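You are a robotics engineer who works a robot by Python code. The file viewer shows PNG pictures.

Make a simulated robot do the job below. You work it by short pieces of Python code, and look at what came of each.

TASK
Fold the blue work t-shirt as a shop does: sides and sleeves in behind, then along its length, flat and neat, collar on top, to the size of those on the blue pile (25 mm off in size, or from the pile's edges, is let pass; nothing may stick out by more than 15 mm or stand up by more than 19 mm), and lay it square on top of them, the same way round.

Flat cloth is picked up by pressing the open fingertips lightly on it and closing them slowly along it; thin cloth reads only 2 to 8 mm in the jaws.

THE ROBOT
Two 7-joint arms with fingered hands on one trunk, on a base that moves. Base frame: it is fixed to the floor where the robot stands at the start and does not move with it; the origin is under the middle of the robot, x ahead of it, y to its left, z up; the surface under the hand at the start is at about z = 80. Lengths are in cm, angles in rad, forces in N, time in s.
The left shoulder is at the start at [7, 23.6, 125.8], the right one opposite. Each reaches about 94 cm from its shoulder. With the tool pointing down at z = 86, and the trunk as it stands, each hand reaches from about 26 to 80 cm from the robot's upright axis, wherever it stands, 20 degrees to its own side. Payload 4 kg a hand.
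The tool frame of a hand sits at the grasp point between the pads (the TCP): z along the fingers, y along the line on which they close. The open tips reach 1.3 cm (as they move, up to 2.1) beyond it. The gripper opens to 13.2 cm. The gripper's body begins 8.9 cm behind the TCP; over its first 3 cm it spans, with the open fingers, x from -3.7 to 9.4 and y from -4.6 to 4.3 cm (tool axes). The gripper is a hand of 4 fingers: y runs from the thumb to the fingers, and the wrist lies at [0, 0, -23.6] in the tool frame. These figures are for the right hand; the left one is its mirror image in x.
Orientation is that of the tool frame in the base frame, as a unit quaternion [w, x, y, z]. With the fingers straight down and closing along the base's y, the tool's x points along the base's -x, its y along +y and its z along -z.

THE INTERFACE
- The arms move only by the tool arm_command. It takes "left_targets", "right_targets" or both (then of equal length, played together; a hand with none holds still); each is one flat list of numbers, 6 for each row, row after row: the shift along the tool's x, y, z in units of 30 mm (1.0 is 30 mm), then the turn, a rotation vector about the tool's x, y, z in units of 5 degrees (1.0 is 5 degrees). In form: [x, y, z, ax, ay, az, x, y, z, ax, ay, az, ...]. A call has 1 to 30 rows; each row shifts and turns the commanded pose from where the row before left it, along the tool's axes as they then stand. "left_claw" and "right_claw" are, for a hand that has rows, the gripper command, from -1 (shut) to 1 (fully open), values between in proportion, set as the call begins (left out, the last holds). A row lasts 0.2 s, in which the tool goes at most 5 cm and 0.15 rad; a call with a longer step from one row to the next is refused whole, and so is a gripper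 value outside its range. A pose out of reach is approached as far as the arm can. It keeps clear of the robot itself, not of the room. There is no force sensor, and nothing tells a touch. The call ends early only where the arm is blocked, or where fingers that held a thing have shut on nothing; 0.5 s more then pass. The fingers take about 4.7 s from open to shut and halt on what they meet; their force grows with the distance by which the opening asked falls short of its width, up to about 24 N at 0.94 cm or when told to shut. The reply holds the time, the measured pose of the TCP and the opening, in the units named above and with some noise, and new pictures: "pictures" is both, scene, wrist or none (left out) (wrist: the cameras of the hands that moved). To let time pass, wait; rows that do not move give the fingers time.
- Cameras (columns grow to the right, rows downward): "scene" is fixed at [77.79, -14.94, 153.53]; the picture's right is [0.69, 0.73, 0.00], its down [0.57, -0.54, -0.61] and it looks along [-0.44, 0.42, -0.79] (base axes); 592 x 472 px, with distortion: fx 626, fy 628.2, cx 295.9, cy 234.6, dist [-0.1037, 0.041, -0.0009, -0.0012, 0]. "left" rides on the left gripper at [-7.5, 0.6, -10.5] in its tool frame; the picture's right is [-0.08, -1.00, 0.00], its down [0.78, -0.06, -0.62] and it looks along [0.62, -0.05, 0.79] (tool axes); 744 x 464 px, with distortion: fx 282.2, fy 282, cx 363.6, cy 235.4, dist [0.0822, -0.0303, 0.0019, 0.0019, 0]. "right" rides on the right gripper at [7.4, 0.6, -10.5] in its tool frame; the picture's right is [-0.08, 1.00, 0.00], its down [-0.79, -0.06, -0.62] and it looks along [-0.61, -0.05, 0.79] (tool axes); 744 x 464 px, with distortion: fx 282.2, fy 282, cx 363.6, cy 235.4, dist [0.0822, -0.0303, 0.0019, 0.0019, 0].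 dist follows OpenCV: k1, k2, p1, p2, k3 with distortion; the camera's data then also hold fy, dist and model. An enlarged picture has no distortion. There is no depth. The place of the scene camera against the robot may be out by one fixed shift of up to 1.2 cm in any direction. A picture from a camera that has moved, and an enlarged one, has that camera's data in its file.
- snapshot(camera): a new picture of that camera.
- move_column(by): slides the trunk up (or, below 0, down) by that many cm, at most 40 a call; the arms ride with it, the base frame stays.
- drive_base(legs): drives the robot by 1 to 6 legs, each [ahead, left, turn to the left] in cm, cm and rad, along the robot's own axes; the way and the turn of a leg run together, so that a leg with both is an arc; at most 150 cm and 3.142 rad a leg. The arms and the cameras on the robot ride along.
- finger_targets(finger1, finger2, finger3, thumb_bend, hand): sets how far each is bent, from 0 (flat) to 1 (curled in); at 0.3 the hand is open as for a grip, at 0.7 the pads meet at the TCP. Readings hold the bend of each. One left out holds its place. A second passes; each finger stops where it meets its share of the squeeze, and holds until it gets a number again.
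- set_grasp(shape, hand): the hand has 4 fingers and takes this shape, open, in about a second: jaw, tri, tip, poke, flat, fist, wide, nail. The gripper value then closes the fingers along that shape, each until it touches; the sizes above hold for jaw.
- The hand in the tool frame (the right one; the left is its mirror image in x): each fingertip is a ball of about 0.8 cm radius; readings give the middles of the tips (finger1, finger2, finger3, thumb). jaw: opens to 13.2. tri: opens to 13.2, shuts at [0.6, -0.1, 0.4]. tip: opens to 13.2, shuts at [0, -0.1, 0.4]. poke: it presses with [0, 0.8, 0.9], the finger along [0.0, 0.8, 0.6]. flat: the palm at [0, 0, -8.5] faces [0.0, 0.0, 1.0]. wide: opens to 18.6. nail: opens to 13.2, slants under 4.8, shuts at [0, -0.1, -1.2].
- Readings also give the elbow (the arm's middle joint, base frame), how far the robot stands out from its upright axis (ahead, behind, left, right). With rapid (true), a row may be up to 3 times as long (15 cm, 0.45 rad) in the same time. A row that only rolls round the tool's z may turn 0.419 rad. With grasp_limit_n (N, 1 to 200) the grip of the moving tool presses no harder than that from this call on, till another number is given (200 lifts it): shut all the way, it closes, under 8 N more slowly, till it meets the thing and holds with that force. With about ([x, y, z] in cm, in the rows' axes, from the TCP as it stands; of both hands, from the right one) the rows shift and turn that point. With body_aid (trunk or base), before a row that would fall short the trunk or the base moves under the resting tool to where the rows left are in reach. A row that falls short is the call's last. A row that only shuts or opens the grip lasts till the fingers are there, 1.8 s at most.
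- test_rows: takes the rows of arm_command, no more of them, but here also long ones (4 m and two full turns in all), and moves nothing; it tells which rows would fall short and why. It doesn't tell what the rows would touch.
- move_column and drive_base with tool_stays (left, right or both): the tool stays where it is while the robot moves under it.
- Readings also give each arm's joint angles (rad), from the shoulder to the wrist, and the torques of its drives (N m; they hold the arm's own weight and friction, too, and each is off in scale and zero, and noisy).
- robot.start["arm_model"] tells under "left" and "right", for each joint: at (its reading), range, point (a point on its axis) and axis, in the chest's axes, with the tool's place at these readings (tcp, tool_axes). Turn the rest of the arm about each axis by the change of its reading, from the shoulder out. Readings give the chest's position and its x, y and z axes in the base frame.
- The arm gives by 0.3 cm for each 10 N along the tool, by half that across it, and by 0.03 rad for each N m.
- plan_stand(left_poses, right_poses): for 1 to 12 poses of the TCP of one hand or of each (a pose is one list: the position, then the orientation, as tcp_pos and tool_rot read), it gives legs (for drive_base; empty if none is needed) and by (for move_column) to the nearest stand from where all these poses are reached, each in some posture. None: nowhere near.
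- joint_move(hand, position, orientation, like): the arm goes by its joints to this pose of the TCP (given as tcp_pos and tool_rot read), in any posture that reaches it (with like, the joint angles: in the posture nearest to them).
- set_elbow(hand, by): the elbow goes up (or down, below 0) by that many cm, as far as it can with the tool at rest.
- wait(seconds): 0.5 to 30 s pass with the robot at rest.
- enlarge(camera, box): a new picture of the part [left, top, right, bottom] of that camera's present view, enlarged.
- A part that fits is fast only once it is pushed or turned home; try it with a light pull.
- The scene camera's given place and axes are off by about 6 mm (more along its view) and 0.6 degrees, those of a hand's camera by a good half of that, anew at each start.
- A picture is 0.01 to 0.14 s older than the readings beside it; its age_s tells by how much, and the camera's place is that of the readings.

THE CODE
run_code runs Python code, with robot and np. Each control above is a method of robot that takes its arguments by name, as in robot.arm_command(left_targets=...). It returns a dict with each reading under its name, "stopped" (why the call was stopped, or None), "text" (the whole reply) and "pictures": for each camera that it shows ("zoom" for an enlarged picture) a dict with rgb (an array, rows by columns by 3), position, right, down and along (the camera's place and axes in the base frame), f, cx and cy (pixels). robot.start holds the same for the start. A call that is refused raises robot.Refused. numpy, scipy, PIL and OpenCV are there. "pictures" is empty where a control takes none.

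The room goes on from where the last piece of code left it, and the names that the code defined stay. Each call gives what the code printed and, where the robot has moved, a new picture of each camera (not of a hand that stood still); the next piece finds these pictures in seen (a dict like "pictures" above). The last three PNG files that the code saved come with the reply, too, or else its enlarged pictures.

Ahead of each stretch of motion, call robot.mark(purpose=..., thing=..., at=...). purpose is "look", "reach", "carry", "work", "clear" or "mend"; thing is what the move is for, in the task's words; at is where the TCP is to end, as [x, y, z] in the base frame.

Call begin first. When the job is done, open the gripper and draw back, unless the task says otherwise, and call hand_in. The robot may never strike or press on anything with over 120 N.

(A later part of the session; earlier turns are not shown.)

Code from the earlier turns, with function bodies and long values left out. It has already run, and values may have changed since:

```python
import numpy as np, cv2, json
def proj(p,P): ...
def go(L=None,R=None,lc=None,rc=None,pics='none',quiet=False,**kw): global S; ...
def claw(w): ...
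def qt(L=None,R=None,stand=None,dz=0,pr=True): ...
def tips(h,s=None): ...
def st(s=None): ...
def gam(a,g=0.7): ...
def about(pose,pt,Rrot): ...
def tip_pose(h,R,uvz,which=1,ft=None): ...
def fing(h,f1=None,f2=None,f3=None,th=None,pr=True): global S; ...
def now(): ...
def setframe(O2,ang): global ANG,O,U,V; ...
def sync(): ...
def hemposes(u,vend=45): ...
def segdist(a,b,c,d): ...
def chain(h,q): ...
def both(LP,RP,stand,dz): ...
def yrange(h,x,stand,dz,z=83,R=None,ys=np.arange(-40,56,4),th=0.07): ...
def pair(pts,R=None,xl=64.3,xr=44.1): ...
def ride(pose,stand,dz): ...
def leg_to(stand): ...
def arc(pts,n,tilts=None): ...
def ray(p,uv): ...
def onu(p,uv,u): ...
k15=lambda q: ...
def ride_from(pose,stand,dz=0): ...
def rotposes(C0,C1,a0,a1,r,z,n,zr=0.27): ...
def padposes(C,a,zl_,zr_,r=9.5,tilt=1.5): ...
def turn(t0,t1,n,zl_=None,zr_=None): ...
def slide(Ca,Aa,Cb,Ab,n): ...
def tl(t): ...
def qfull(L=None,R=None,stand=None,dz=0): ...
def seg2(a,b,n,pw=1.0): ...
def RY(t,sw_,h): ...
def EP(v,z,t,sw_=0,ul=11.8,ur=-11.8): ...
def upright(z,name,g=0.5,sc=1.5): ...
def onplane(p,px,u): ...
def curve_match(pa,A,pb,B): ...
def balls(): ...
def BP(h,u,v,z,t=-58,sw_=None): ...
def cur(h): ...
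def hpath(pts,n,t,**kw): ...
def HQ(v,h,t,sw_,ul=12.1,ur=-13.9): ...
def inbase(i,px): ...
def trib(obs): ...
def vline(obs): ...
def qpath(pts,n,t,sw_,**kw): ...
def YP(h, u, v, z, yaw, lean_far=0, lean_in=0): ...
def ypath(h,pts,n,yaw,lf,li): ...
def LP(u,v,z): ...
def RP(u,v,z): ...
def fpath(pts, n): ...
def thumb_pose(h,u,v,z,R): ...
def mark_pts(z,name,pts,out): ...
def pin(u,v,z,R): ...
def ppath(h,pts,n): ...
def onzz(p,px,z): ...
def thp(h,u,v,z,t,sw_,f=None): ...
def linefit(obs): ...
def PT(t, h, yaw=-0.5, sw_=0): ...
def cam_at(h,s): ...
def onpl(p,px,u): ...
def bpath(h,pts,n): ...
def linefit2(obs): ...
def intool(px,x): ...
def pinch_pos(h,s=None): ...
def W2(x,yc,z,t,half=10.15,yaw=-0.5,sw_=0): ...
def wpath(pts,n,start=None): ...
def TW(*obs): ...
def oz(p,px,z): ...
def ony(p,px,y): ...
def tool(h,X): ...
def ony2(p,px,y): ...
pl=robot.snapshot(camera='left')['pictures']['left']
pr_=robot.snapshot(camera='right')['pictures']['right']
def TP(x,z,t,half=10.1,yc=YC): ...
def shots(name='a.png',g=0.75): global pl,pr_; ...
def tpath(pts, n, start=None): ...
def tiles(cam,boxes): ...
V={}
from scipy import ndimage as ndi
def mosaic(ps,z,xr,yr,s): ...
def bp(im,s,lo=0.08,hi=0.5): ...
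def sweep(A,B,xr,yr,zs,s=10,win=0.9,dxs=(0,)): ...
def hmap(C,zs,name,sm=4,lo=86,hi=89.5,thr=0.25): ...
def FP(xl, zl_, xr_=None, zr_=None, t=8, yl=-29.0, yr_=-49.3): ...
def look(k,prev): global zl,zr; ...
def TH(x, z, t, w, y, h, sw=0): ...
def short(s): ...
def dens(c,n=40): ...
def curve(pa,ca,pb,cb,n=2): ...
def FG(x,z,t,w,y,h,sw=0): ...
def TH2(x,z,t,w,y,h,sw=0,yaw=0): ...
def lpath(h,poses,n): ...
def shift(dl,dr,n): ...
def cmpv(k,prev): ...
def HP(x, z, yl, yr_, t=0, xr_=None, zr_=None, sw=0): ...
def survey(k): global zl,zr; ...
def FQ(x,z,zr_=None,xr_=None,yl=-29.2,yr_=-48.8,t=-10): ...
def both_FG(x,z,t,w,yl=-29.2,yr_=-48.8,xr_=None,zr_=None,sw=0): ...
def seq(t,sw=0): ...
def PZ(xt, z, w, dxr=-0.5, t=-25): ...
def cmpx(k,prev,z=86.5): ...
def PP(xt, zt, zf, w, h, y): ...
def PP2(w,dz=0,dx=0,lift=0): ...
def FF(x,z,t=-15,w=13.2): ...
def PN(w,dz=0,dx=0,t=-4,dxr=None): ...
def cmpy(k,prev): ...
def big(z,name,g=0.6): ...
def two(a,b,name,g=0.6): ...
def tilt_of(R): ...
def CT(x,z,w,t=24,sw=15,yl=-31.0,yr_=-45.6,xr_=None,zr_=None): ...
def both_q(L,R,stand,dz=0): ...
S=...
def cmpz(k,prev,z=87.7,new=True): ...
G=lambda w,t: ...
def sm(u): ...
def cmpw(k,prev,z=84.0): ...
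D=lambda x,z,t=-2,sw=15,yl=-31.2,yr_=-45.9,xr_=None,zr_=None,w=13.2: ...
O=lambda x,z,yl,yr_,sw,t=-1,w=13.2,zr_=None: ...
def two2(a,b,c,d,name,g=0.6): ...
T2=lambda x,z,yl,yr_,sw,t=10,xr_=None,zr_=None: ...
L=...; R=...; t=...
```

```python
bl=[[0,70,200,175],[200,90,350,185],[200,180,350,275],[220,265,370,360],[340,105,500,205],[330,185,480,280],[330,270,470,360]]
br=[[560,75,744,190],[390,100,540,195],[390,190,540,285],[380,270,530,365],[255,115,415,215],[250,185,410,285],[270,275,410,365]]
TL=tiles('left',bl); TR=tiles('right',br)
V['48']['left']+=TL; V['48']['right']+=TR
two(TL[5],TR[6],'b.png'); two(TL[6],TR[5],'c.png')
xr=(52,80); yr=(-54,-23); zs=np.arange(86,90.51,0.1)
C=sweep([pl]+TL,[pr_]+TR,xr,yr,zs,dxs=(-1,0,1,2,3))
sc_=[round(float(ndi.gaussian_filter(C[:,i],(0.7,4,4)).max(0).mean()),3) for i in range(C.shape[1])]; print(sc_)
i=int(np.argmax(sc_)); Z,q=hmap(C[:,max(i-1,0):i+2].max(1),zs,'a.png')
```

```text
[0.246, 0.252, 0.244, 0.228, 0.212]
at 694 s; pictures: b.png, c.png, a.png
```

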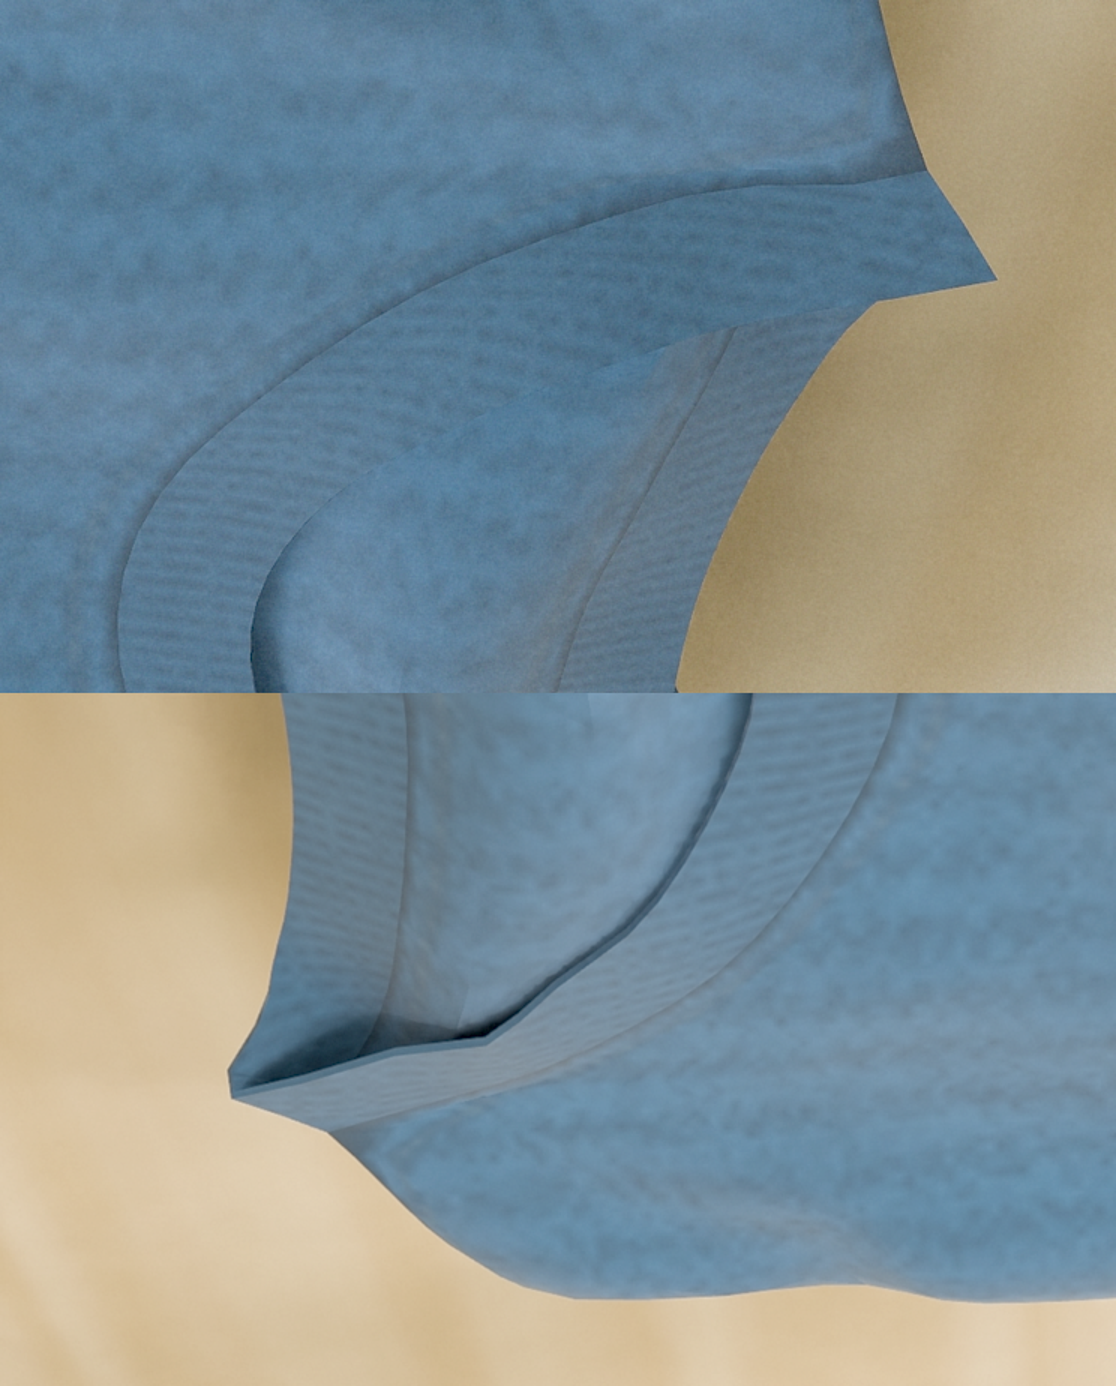

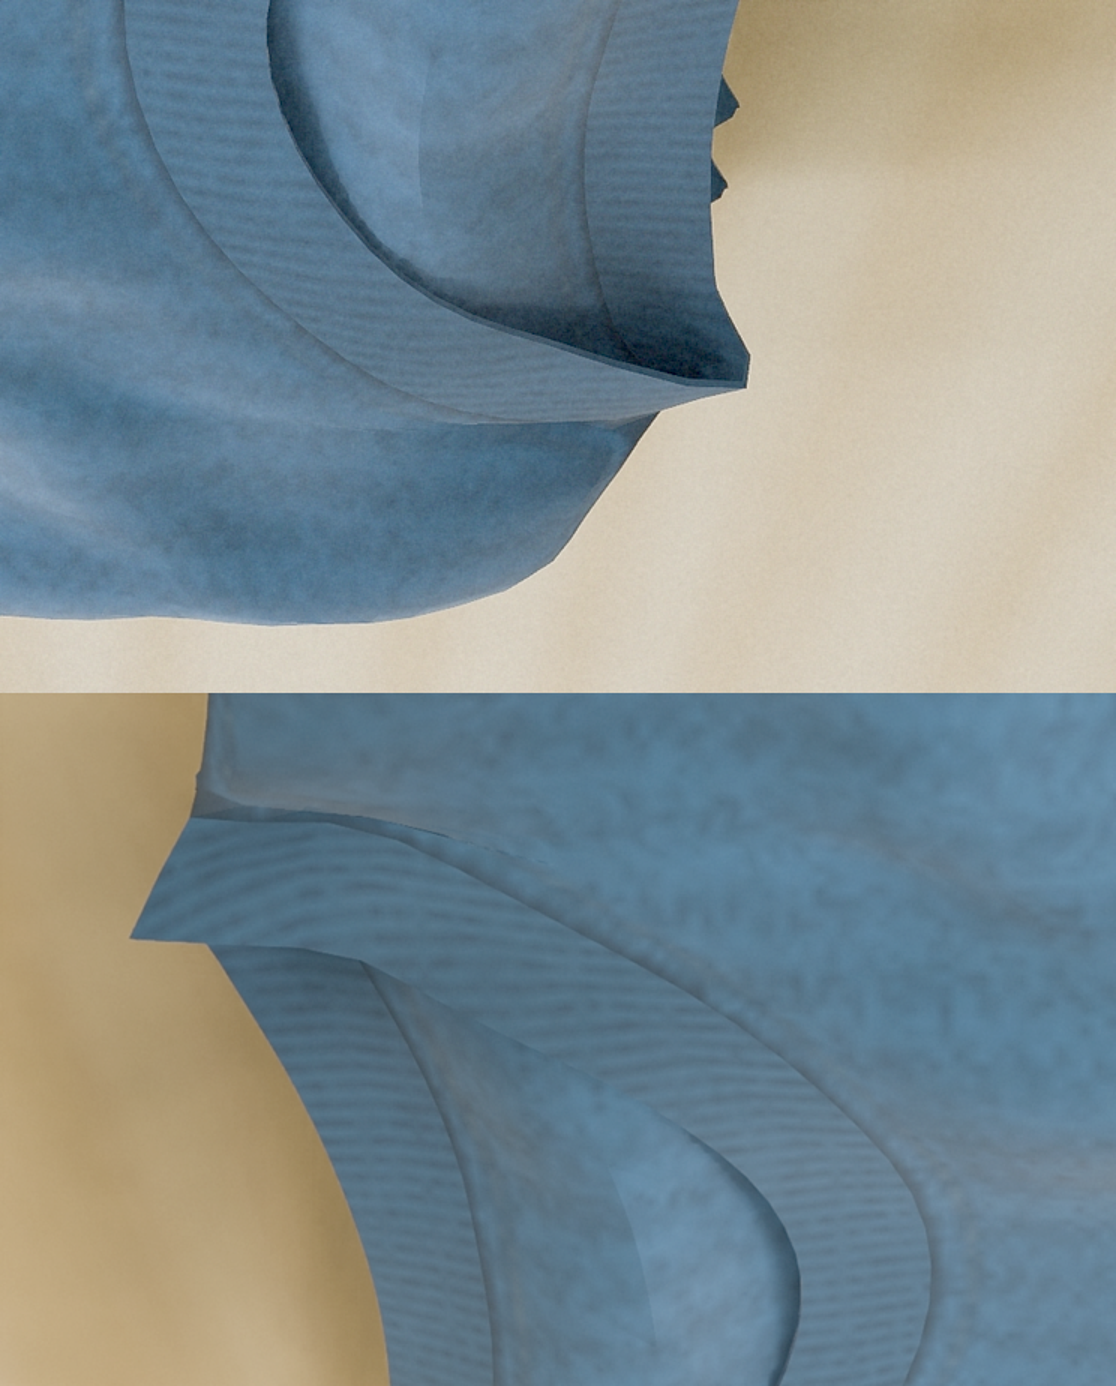

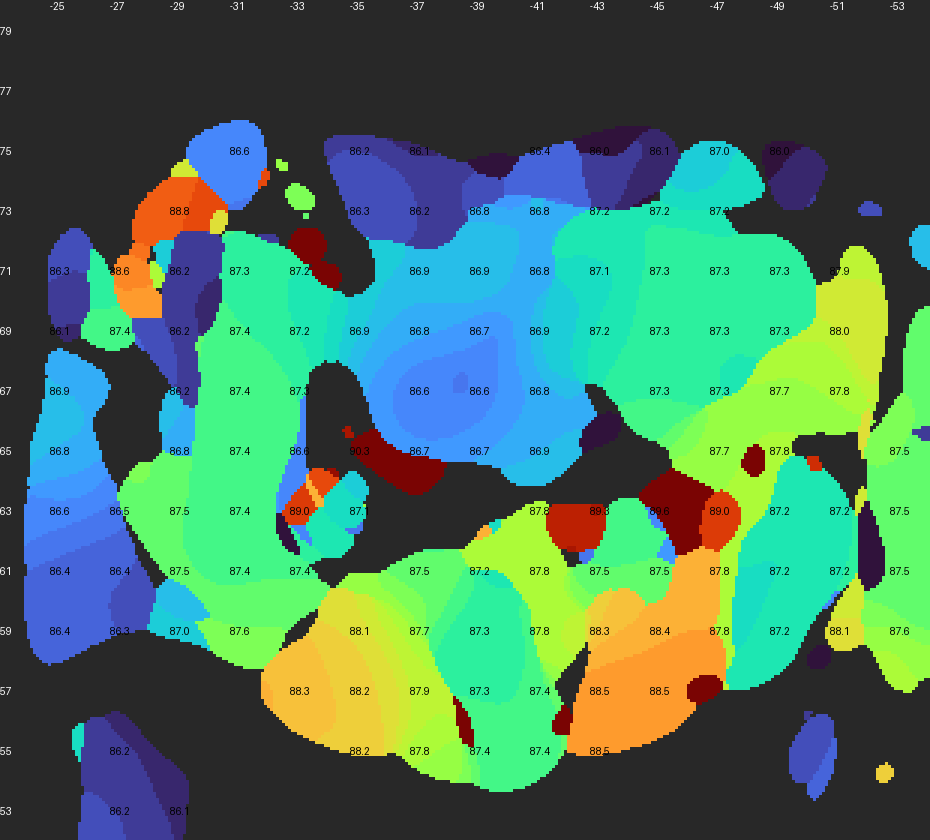

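```python
print('L tip',TW((TL[5],(997,280)),(TR[6],(232,403))))
print('R tip',TW((TR[5],(130,245)),(TL[6],(746,387))))
print('L band base',TW((TL[5],(927,170)),(TR[6],(328,439))),'R',TW((TR[5],(191,124)),(TL[6],(655,411))))
print('pile R tips',oz(TL[6],(728,187),83.8),oz(TL[6],(739,106),81.8))
TLf,TRf=TL,TR
robot.mark(purpose='clear',thing='blue work t-shirt (draw back)',at=[48,-39,98])
L,R=tpath([TP(48.5,97.5,0,14)],10); t=qt(L,R,pr=False); print(t[:200])
if 'every row' in t:
    go(L,R,quiet=True); print(S['left_elbow'],S['right_elbow']); survey('49')
```

```text
L tip (array([ 77.3 , -31.36,  87.75]), array([0.13, 0.13]))
R tip (array([ 76.9 , -46.43,  86.98]), array([0.11, 0.11]))
L band base (array([ 76.1 , -29.99,  87.57]), array([0.12, 0.12])) R (array([ 75.81, -47.88,  86.47]), array([0.13, 0.13]))
pile R tips [76.79, -45.35, 83.8] [77.34, -45.54, 81.8]
every row is in reach
[67.61, -7.58, 140.0] [41.0, -78.49, 138.11]
at 697 s; pictures: scene, right, left, x2.png, c.png, a.png
```

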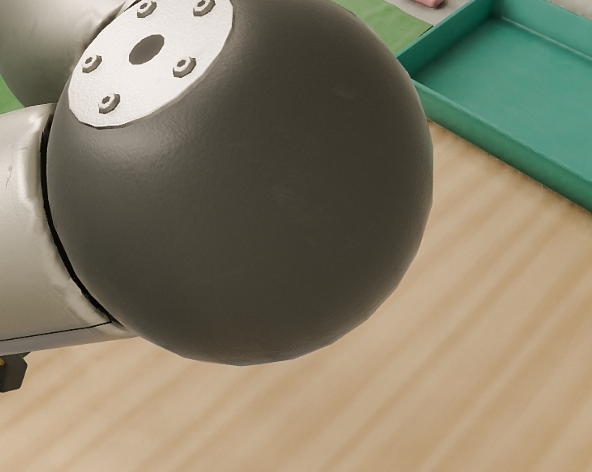

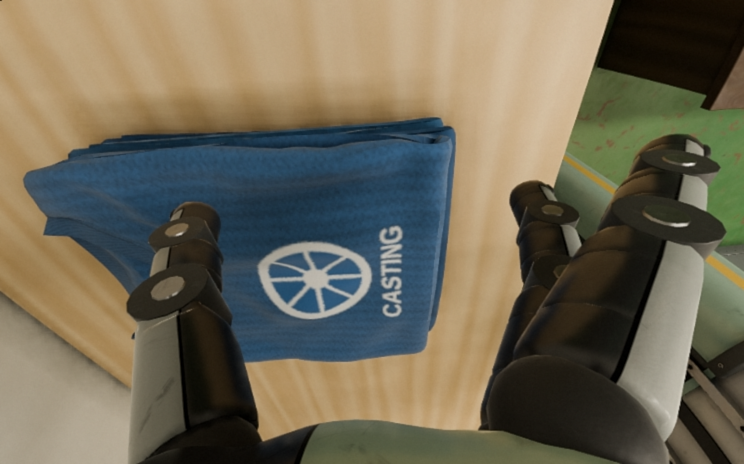

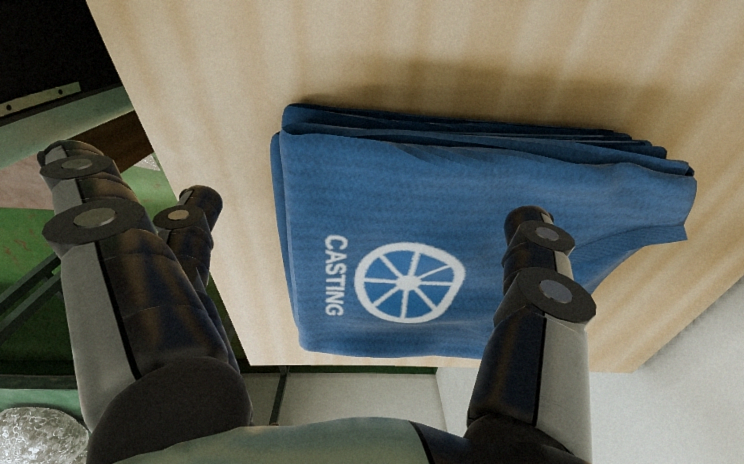

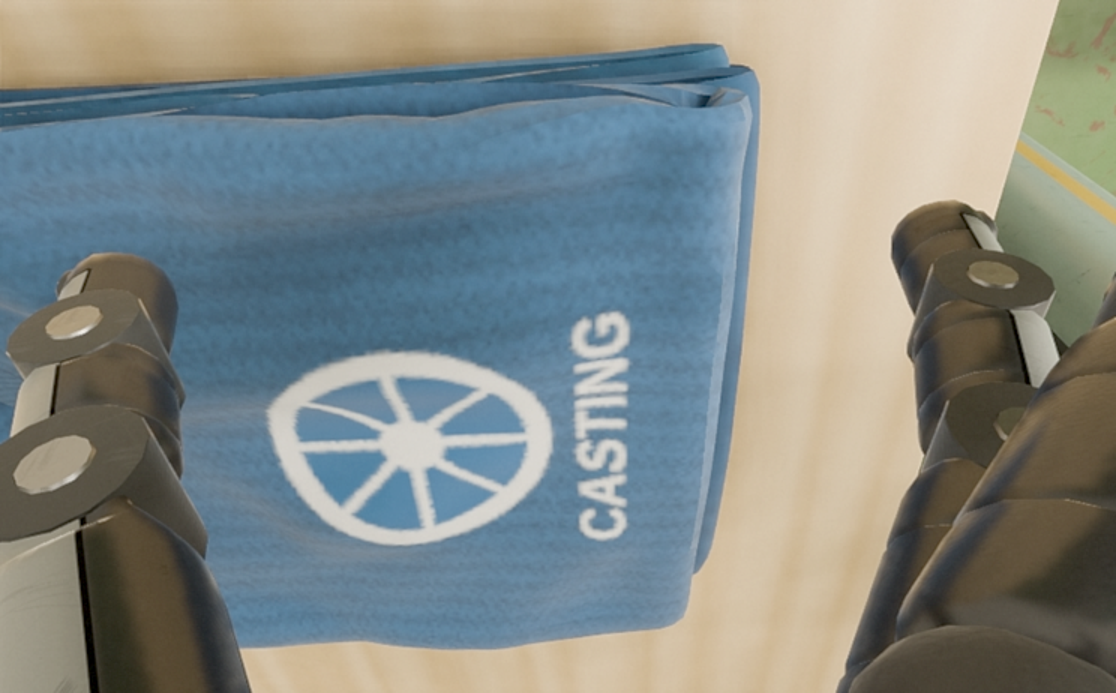

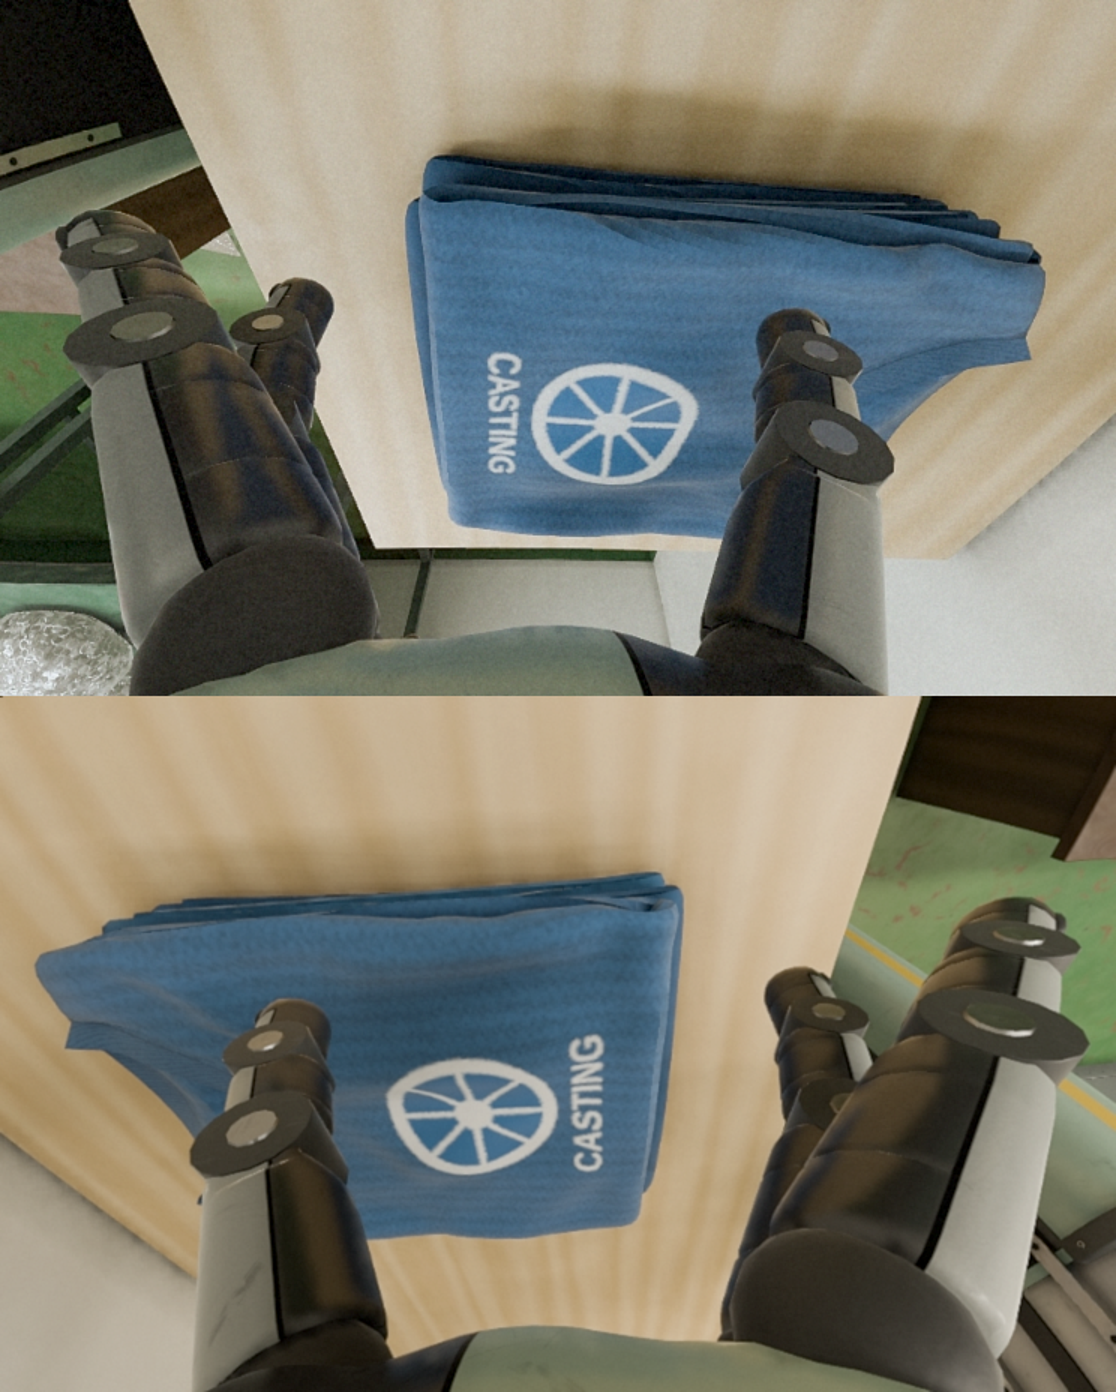

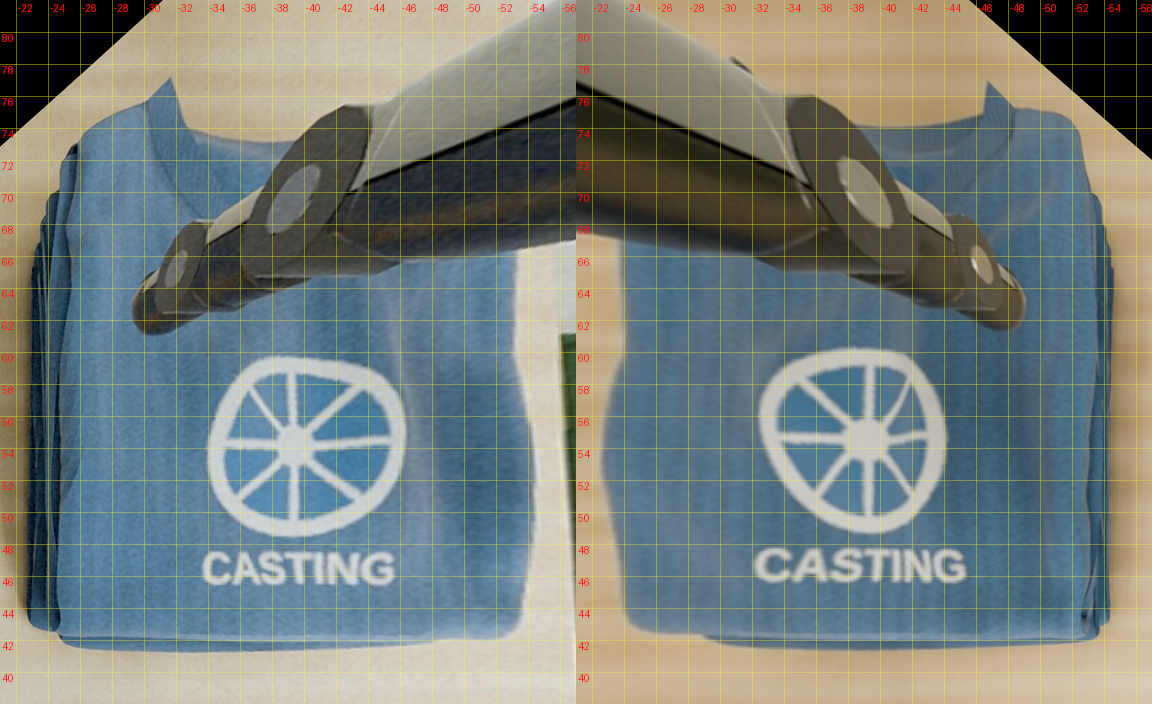

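```python
bl=[[265,95,415,190],[380,100,530,195],[290,300,490,380],[265,180,415,275],[380,180,530,275],[280,260,430,355]]
br=[[320,105,470,200],[200,110,350,205],[240,305,440,385],[310,190,460,285],[210,190,360,285],[290,265,440,360]]
TL=tiles('left',bl); TR=tiles('right',br)
V['49']['left']+=TL; V['49']['right']+=TR
two2(TL[0],TL[1],TR[1],TR[0],'b.png',0.55); two(TR[2],TL[2],'c.png')
def sil(p,side,xs,y_edge):
    # height of the far silhouette, if it lies at y_edge
    out=[]
    for x in xs:
        zz=np.arange(92,85,-0.02); P=np.stack([np.full_like(zz,x),np.full_like(zz,y_edge),zz],-1)
        uv=proj(p,P).astype(np.float32); h,w=p['rgb'].shape[:2]
        c=cv2.remap(cv2.GaussianBlur(p['rgb'],(0,0),1.2),uv[None,:,0],uv[None,:,1],cv2.INTER_LINEAR)[0].astype(float)
        ok=(uv[:,0]>1)&(uv[:,0]<w-2)&(uv[:,1]>1)&(uv[:,1]<h-2)
        m=(c[:,2]>c[:,0]*1.2)&(c[:,2]>60)&ok
        out.append(round(float(zz[np.argmax(m)]),1) if m.any() else None)
    return out
xs=np.arange(43,76,1.5); print(xs.tolist())
for k in ['12','28','29','40','45','48','49']:
    print(k,'L',sil(V[k]['right'][0],'l',xs,-25.6))
for k in ['12','28','29','40','45','48','49']:
    print(k,'R',sil(V[k]['left'][0],'r',xs,-52.0))
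xr=(41,66); yr=(-54,-23); zs=np.arange(86,90.51,0.1)
C=sweep([pl]+TL,[pr_]+TR,xr,yr,zs,dxs=(-1,0,1,2))
sc_=[round(float(ndi.gaussian_filter(C[:,i],(0.7,4,4)).max(0).mean()),3) for i in range(C.shape[1])]; print(sc_)
i=int(np.argmax(sc_)); Z,q=hmap(C[:,max(i-1,0):i+2].max(1),zs,'a.png')
```

```text
[43.0, 44.5, 46.0, 47.5, 49.0, 50.5, 52.0, 53.5, 55.0, 56.5, 58.0, 59.5, 61.0, 62.5, 64.0, 65.5, 67.0, 68.5, 70.0, 71.5, 73.0, 74.5]
12 L [85.8, 88.8, 89.6, 89.6, 89.4, 89.0, 88.8, 88.6, 88.3, 88.4, 88.3, 88.1, 88.1, 88.0, 87.8, 87.7, 87.7, 87.7, 87.7, 87.7, 86.0, None]
28 L [88.1, 88.4, 88.3, 88.6, 88.7, 88.9, 88.8, 88.8, 88.8, 88.7, 88.6, 88.6, 88.5, 88.5, 88.4, 88.2, 88.1, 88.2, 86.4, None, None, None]
29 L [None, None, None, None, 86.4, 88.6, 88.8, 88.8, 88.7, 88.6, 88.6, 88.5, 88.5, 88.4, 88.3, 88.2, 88.1, 88.2, 88.4, 88.5, 88.4, 87.5]
40 L [87.8, 88.7, 88.7, 88.6, 88.6, 88.7, 88.8, 89.0, 89.0, 88.9, 88.9, 88.8, 88.7, 88.7, 88.5, 88.5, 88.2, 88.0, 87.6, 87.6, 87.6, 85.3]
45 L [None, None, None, None, 87.1, 88.6, 88.8, 88.8, 88.8, 88.6, 88.4, 88.1, 88.0, 88.1, 88.2, 88.2, 88.0, 87.7, 87.8, 87.9, 87.9, 87.6]
48 L [None, None, None, None, None, None, 86.8, 88.9, 88.7, 88.6, 88.3, 88.1, 88.1, 88.1, 88.2, 88.2, 88.0, 87.7, 87.9, 87.9, 87.8, 87.1]
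49 L [87.8, 88.2, 88.3, 88.4, 88.6, 88.7, 88.9, 88.9, 88.8, 88.7, 88.5, 88.2, 88.2, 88.2, 88.3, 88.3, 87.1, None, None, None, None, None]
12 R [87.1, 88.9, 89.2, 89.2, 89.2, 89.1, 88.8, 88.6, 88.6, 88.5, 88.3, 88.2, 88.1, 88.0, 88.0, 88.1, 88.1, 88.2, 88.2, 87.2, None, None]
28 R [87.8, 88.3, 88.3, 88.2, 88.2, 88.2, 88.2, 88.3, 88.2, 88.0, 88.0, 88.1, 88.2, 88.3, 88.3, 88.3, 88.0, 87.8, 86.1, None, None, None]
29 R [None, None, None, None, 85.8, 88.0, 88.2, 88.2, 88.1, 87.9, 87.9, 88.0, 88.2, 88.2, 88.2, 88.2, 88.0, 87.7, 87.6, 87.7, 87.8, 87.0]
40 R [88.3, 89.0, 89.1, 89.1, 88.9, 88.6, 88.3, 87.9, 87.8, 87.4, 87.5, 87.9, 88.0, 88.1, 88.2, 88.2, 88.2, 88.1, 87.9, 87.7, 85.5, None]
45 R [None, None, None, 85.9, 87.1, 88.7, 88.6, 88.5, 88.5, 88.3, 88.1, 87.9, 87.9, 87.9, 87.9, 88.0, 88.0, 87.8, 87.7, 87.5, 87.3, 86.8]
48 R [None, None, None, None, None, None, 86.7, 88.8, 88.4, 88.2, 88.1, 87.9, 87.9, 87.9, 87.9, 87.9, 87.9, 87.9, 87.9, 87.7, 87.3, 86.4]
49 R [88.1, 88.4, 88.5, 88.7, 88.8, 88.8, 88.8, 88.7, 88.6, 88.4, 88.2, 88.0, 88.1, 88.1, 88.1, 88.2, 86.6, None, None, None, None, None]
[0.3, 0.338, 0.358, 0.354]
at 697 s; pictures: b.png, c.png, a.png
```

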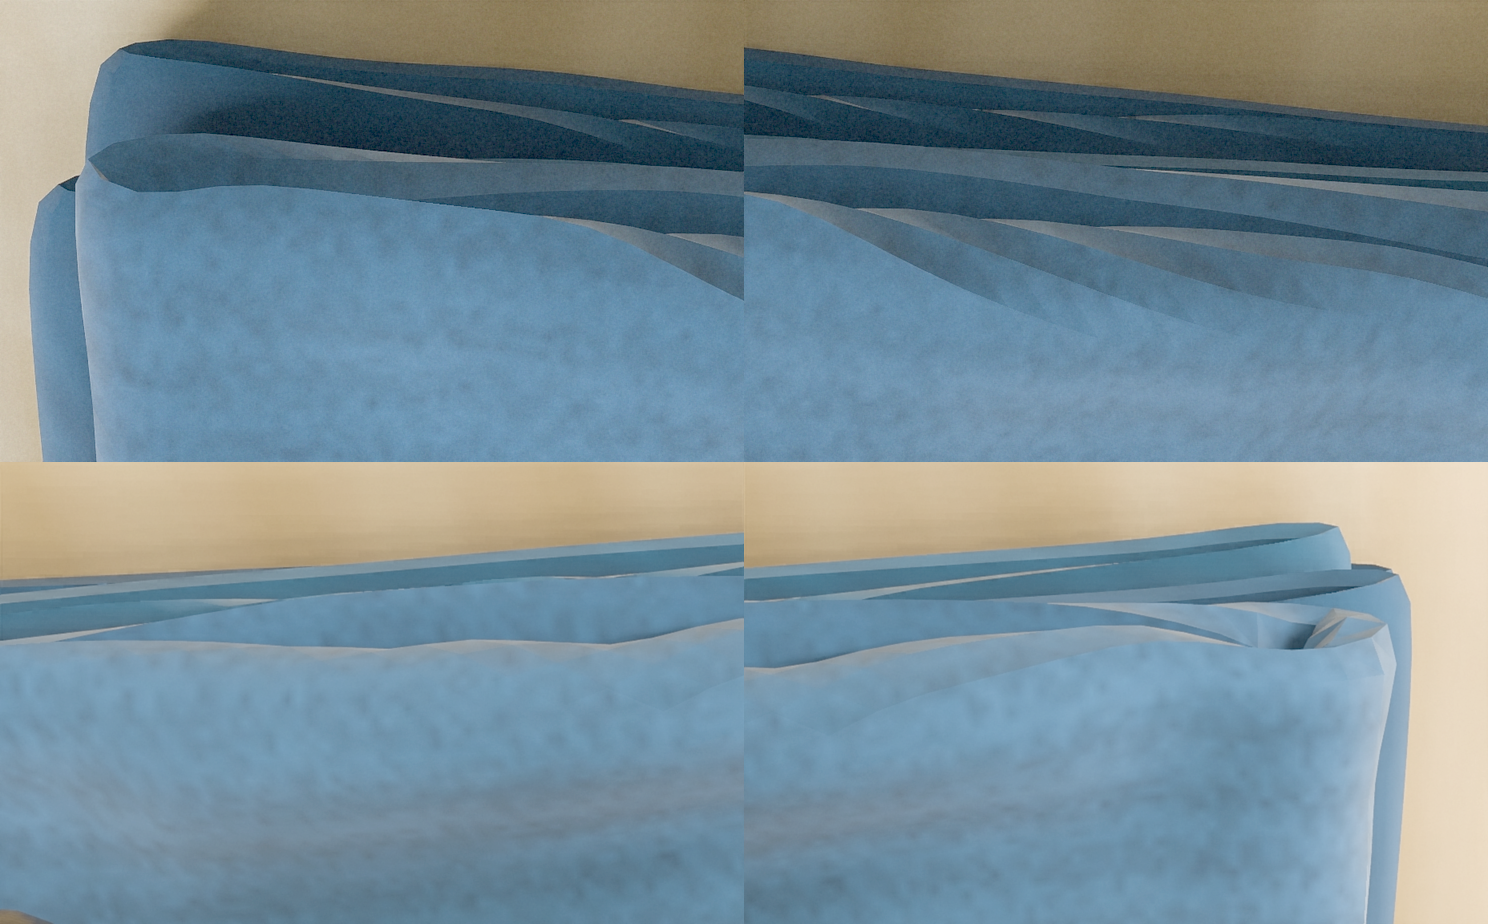

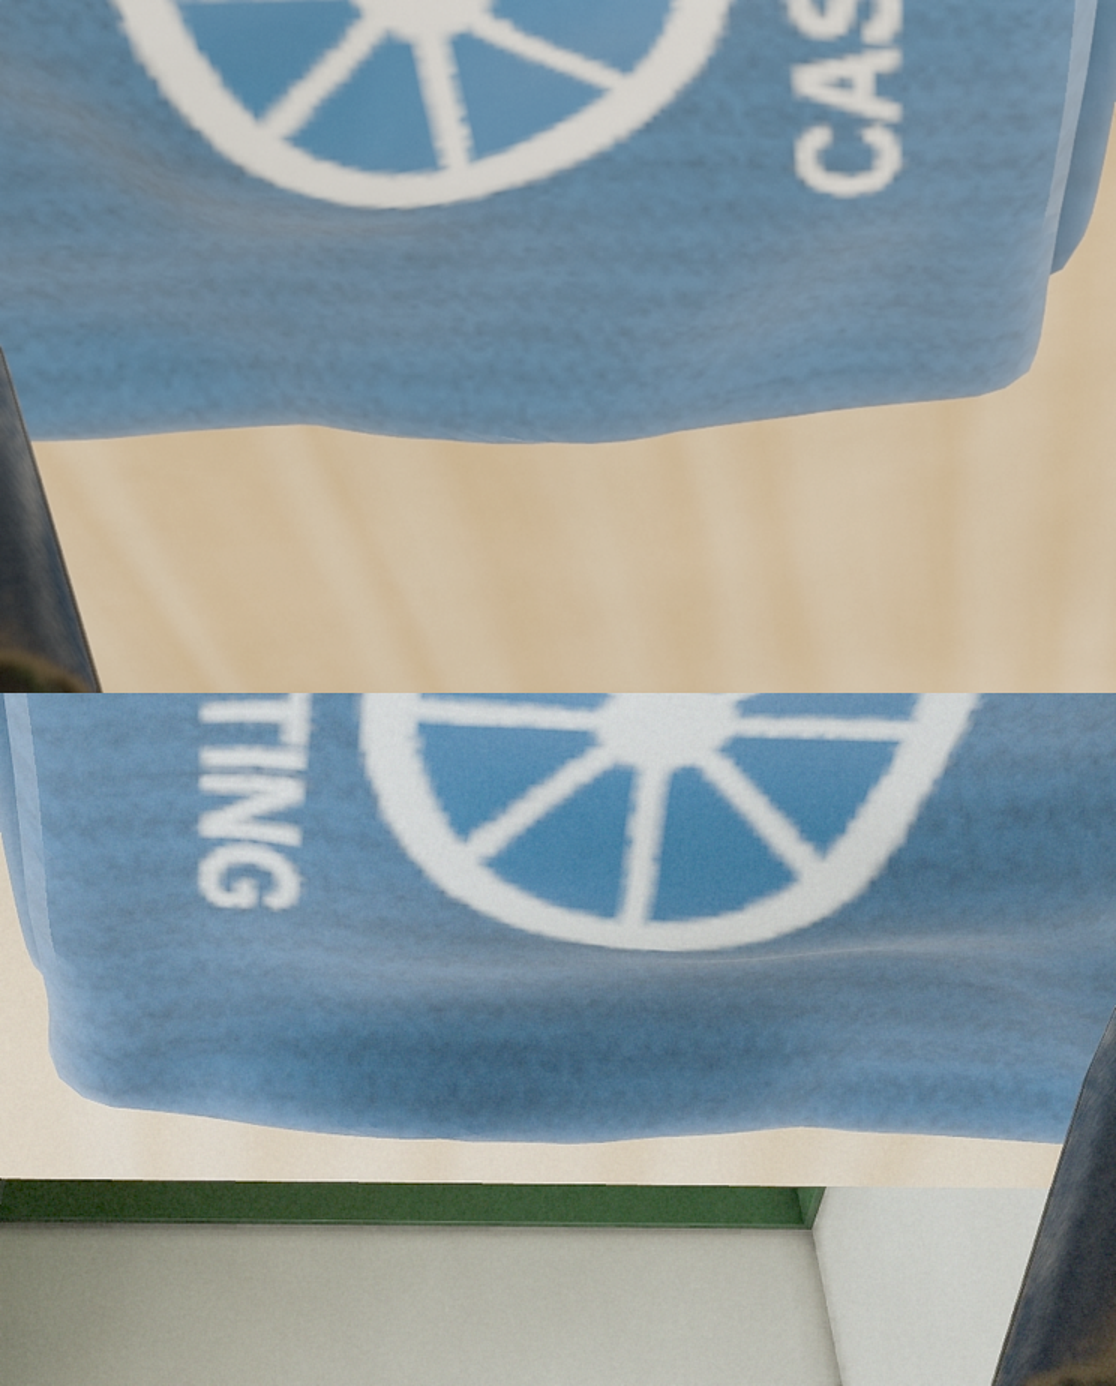

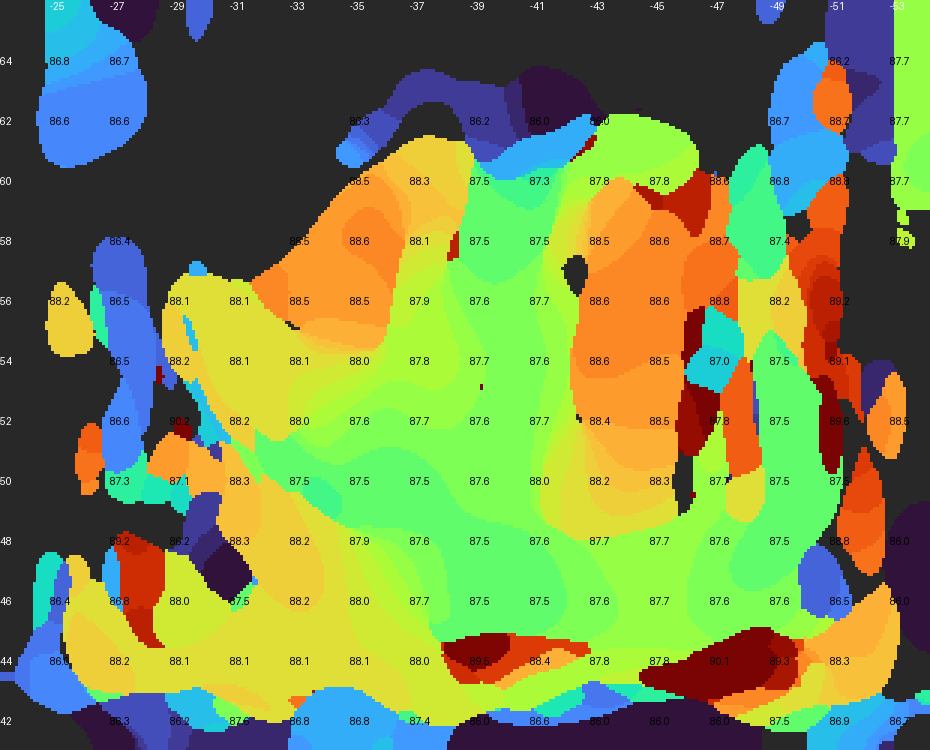

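```python
robot.mark(purpose='work',thing='blue work t-shirt (pat the side folds flat)',at=[52.6,-39,88.2])
w=2.6
L,R=tpath([O(50.0,93.5,-25.9,-52.1,0,t=0,w=w),O(50.5,90.3,-26.3,-51.6,0,t=0,w=w)],19)
t=qt(L,R,pr=False); print(t[:200])
if 'every row' in t:
    go(L,R,lc=claw(w),rc=claw(w),quiet=True); st()
    L,R=tpath([O(50.5,87.7,-26.3,-51.6,0,t=0,w=w)],7); L+=[L[-1]]*2; R+=[R[-1]]*2
    go(L,R,quiet=True); st()
    for h in ['left','right']: print(tips(h))
    shots('c.png')
```

```text
every row is in reach
left cmd z 90.80 z 90.83 tips z [91.82 90.31 92.03 90.59] ft [ 9.9  -0.99  2.17  0.52 10.35 -1.2  -2.29  0.24] w 2.65 tq [21.61, -1.15, 5.16, 2.45, -0.06, 0.03, 0.04]
right cmd z 90.80 z 90.75 tips z [91.75 90.32 91.88 90.4 ] ft [10.12 -1.01  2.09  0.43 10.14 -1.12 -2.29  0.35] w 2.61 tq [14.83, -2.44, 7.04, 2.97, 0.07, -0.09, 0.07]
left cmd z 88.20 z 88.29 tips z [89.27 87.85 89.5  87.85] ft [ 9.9  -0.99  2.    0.44 10.35 -1.2  -2.28  0.44] w 2.59 tq [21.56, -0.53, 4.46, 2.79, -0.02, 0.05, 0.03]
right cmd z 88.20 z 88.29 tips z [89.28 87.86 89.54 87.88] ft [10.12 -1.01  2.09  0.43 10.26 -1.26 -2.15  0.41] w 2.56 tq [14.21, -1.51, 6.13, 3.47, -0.01, -0.01, 0.07]
[[ 42.6  -23.99  89.27]
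 [ 50.49 -26.31  87.85]
 [ 42.13 -28.65  89.5 ]
 [ 54.77 -26.32  87.85]]
[[ 42.45 -53.98  89.28]
 [ 50.48 -51.68  87.86]
 [ 42.31 -49.38  89.54]
 [ 54.72 -51.71  87.88]]
at 703 s; pictures: scene, right, left, c.png
```

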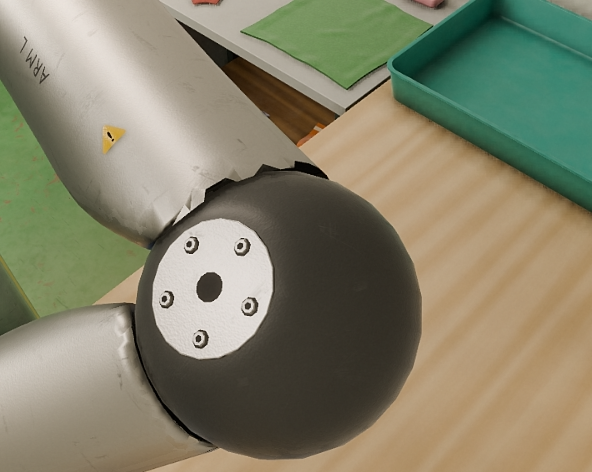

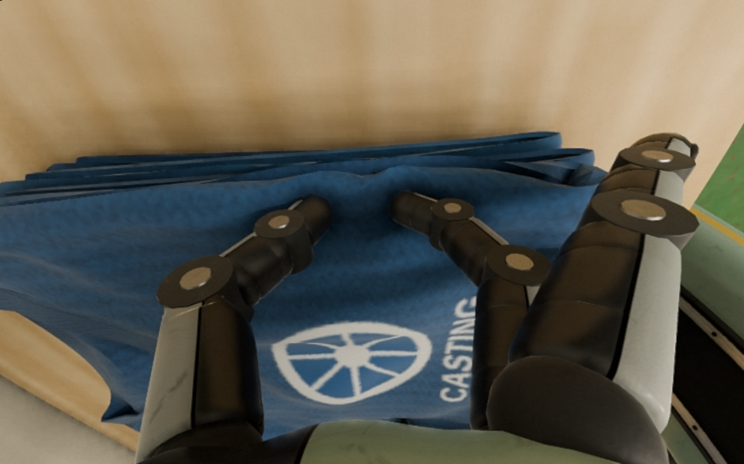

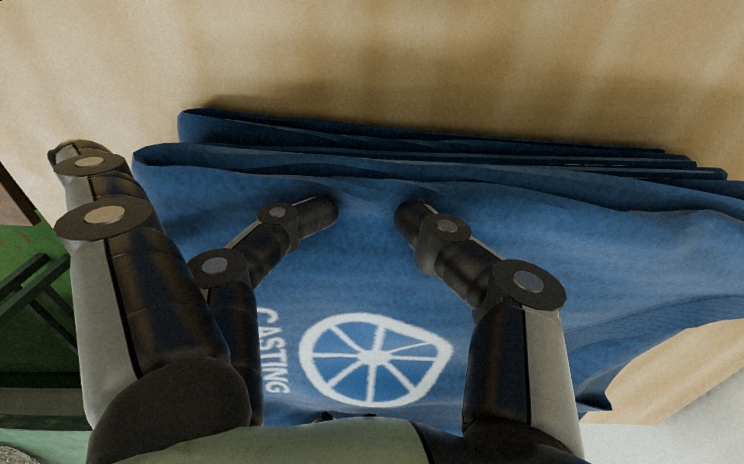

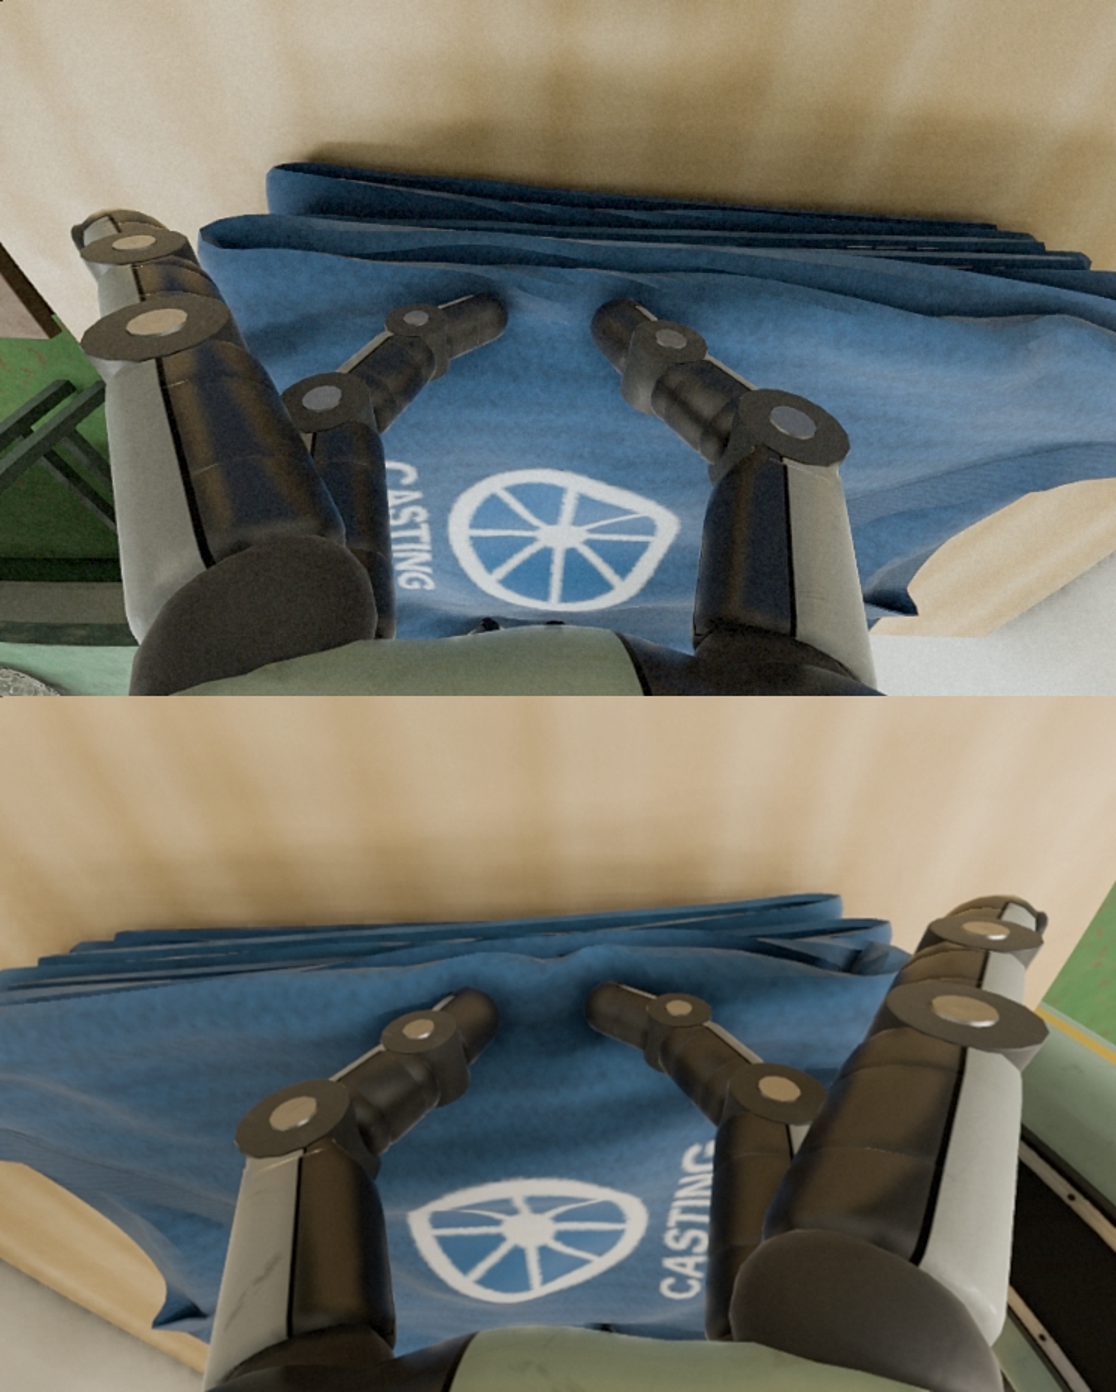

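```python
L,R=shift([0,0,-0.28],[0,0,-0.28],2); L+=[L[-1]]*3; R+=[R[-1]]*3
go(L,R,quiet=True); st()
robot.mark(purpose='clear',thing='blue work t-shirt (lift the hands off)',at=[52,-39,97.5])
L,R=shift([0,0,2.6],[0,0,2.6],4); go(L,R,quiet=True)
L,R=tpath([TP(52,97.5,0,14)],16); t=qt(L,R,pr=False); print(t[:200])
if 'every row' in t:
    go(L,R,lc=1,rc=1,quiet=True); print(S['left_elbow']); survey('50')
    for k in ['49','50']: print(k,'L',sil(V[k]['right'][0],'l',xs,-25.6))
    for k in ['49','50']: print(k,'R',sil(V[k]['left'][0],'r',xs,-52.0))
```

```text
left cmd z 87.92 z 88.10 tips z [89.07 87.57 89.29 87.8 ] ft [ 9.9  -0.99  2.09  0.53 10.35 -1.2  -2.34  0.3 ] w 2.77 tq [20.49, -0.96, 4.51, 2.62, -0.03, 0.18, 0.03]
right cmd z 87.92 z 88.20 tips z [89.19 87.77 89.45 87.94] ft [10.12 -1.01  2.09  0.43 10.26 -1.26 -2.21  0.26] w 2.59 tq [13.06, -2.02, 5.43, 2.59, 0.18, -0.07, 0.01]
every row is in reach
[67.89, -4.62, 140.0]
49 L [87.8, 88.2, 88.3, 88.4, 88.6, 88.7, 88.9, 88.9, 88.8, 88.7, 88.5, 88.2, 88.2, 88.2, 88.3, 88.3, 87.1, None, None, None, None, None]
50 L [87.8, 88.3, 88.4, 88.5, 88.6, 88.6, 88.5, 88.5, 88.5, 88.4, 88.2, 88.2, 88.2, 88.3, 88.4, 88.4, 88.2, 87.9, 87.9, 85.9, None, None]
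49 R [88.1, 88.4, 88.5, 88.7, 88.8, 88.8, 88.8, 88.7, 88.6, 88.4, 88.2, 88.0, 88.1, 88.1, 88.1, 88.2, 86.6, None, None, None, None, None]
50 R [88.1, 88.5, 88.6, 88.5, 88.2, 88.2, 88.5, 88.5, 88.3, 88.2, 88.1, 87.8, 88.1, 88.1, 88.1, 88.2, 88.1, 88.0, 87.5, 85.3, None, None]
at 709 s; pictures: scene, right, left, x2.png, c.png, a.png
```

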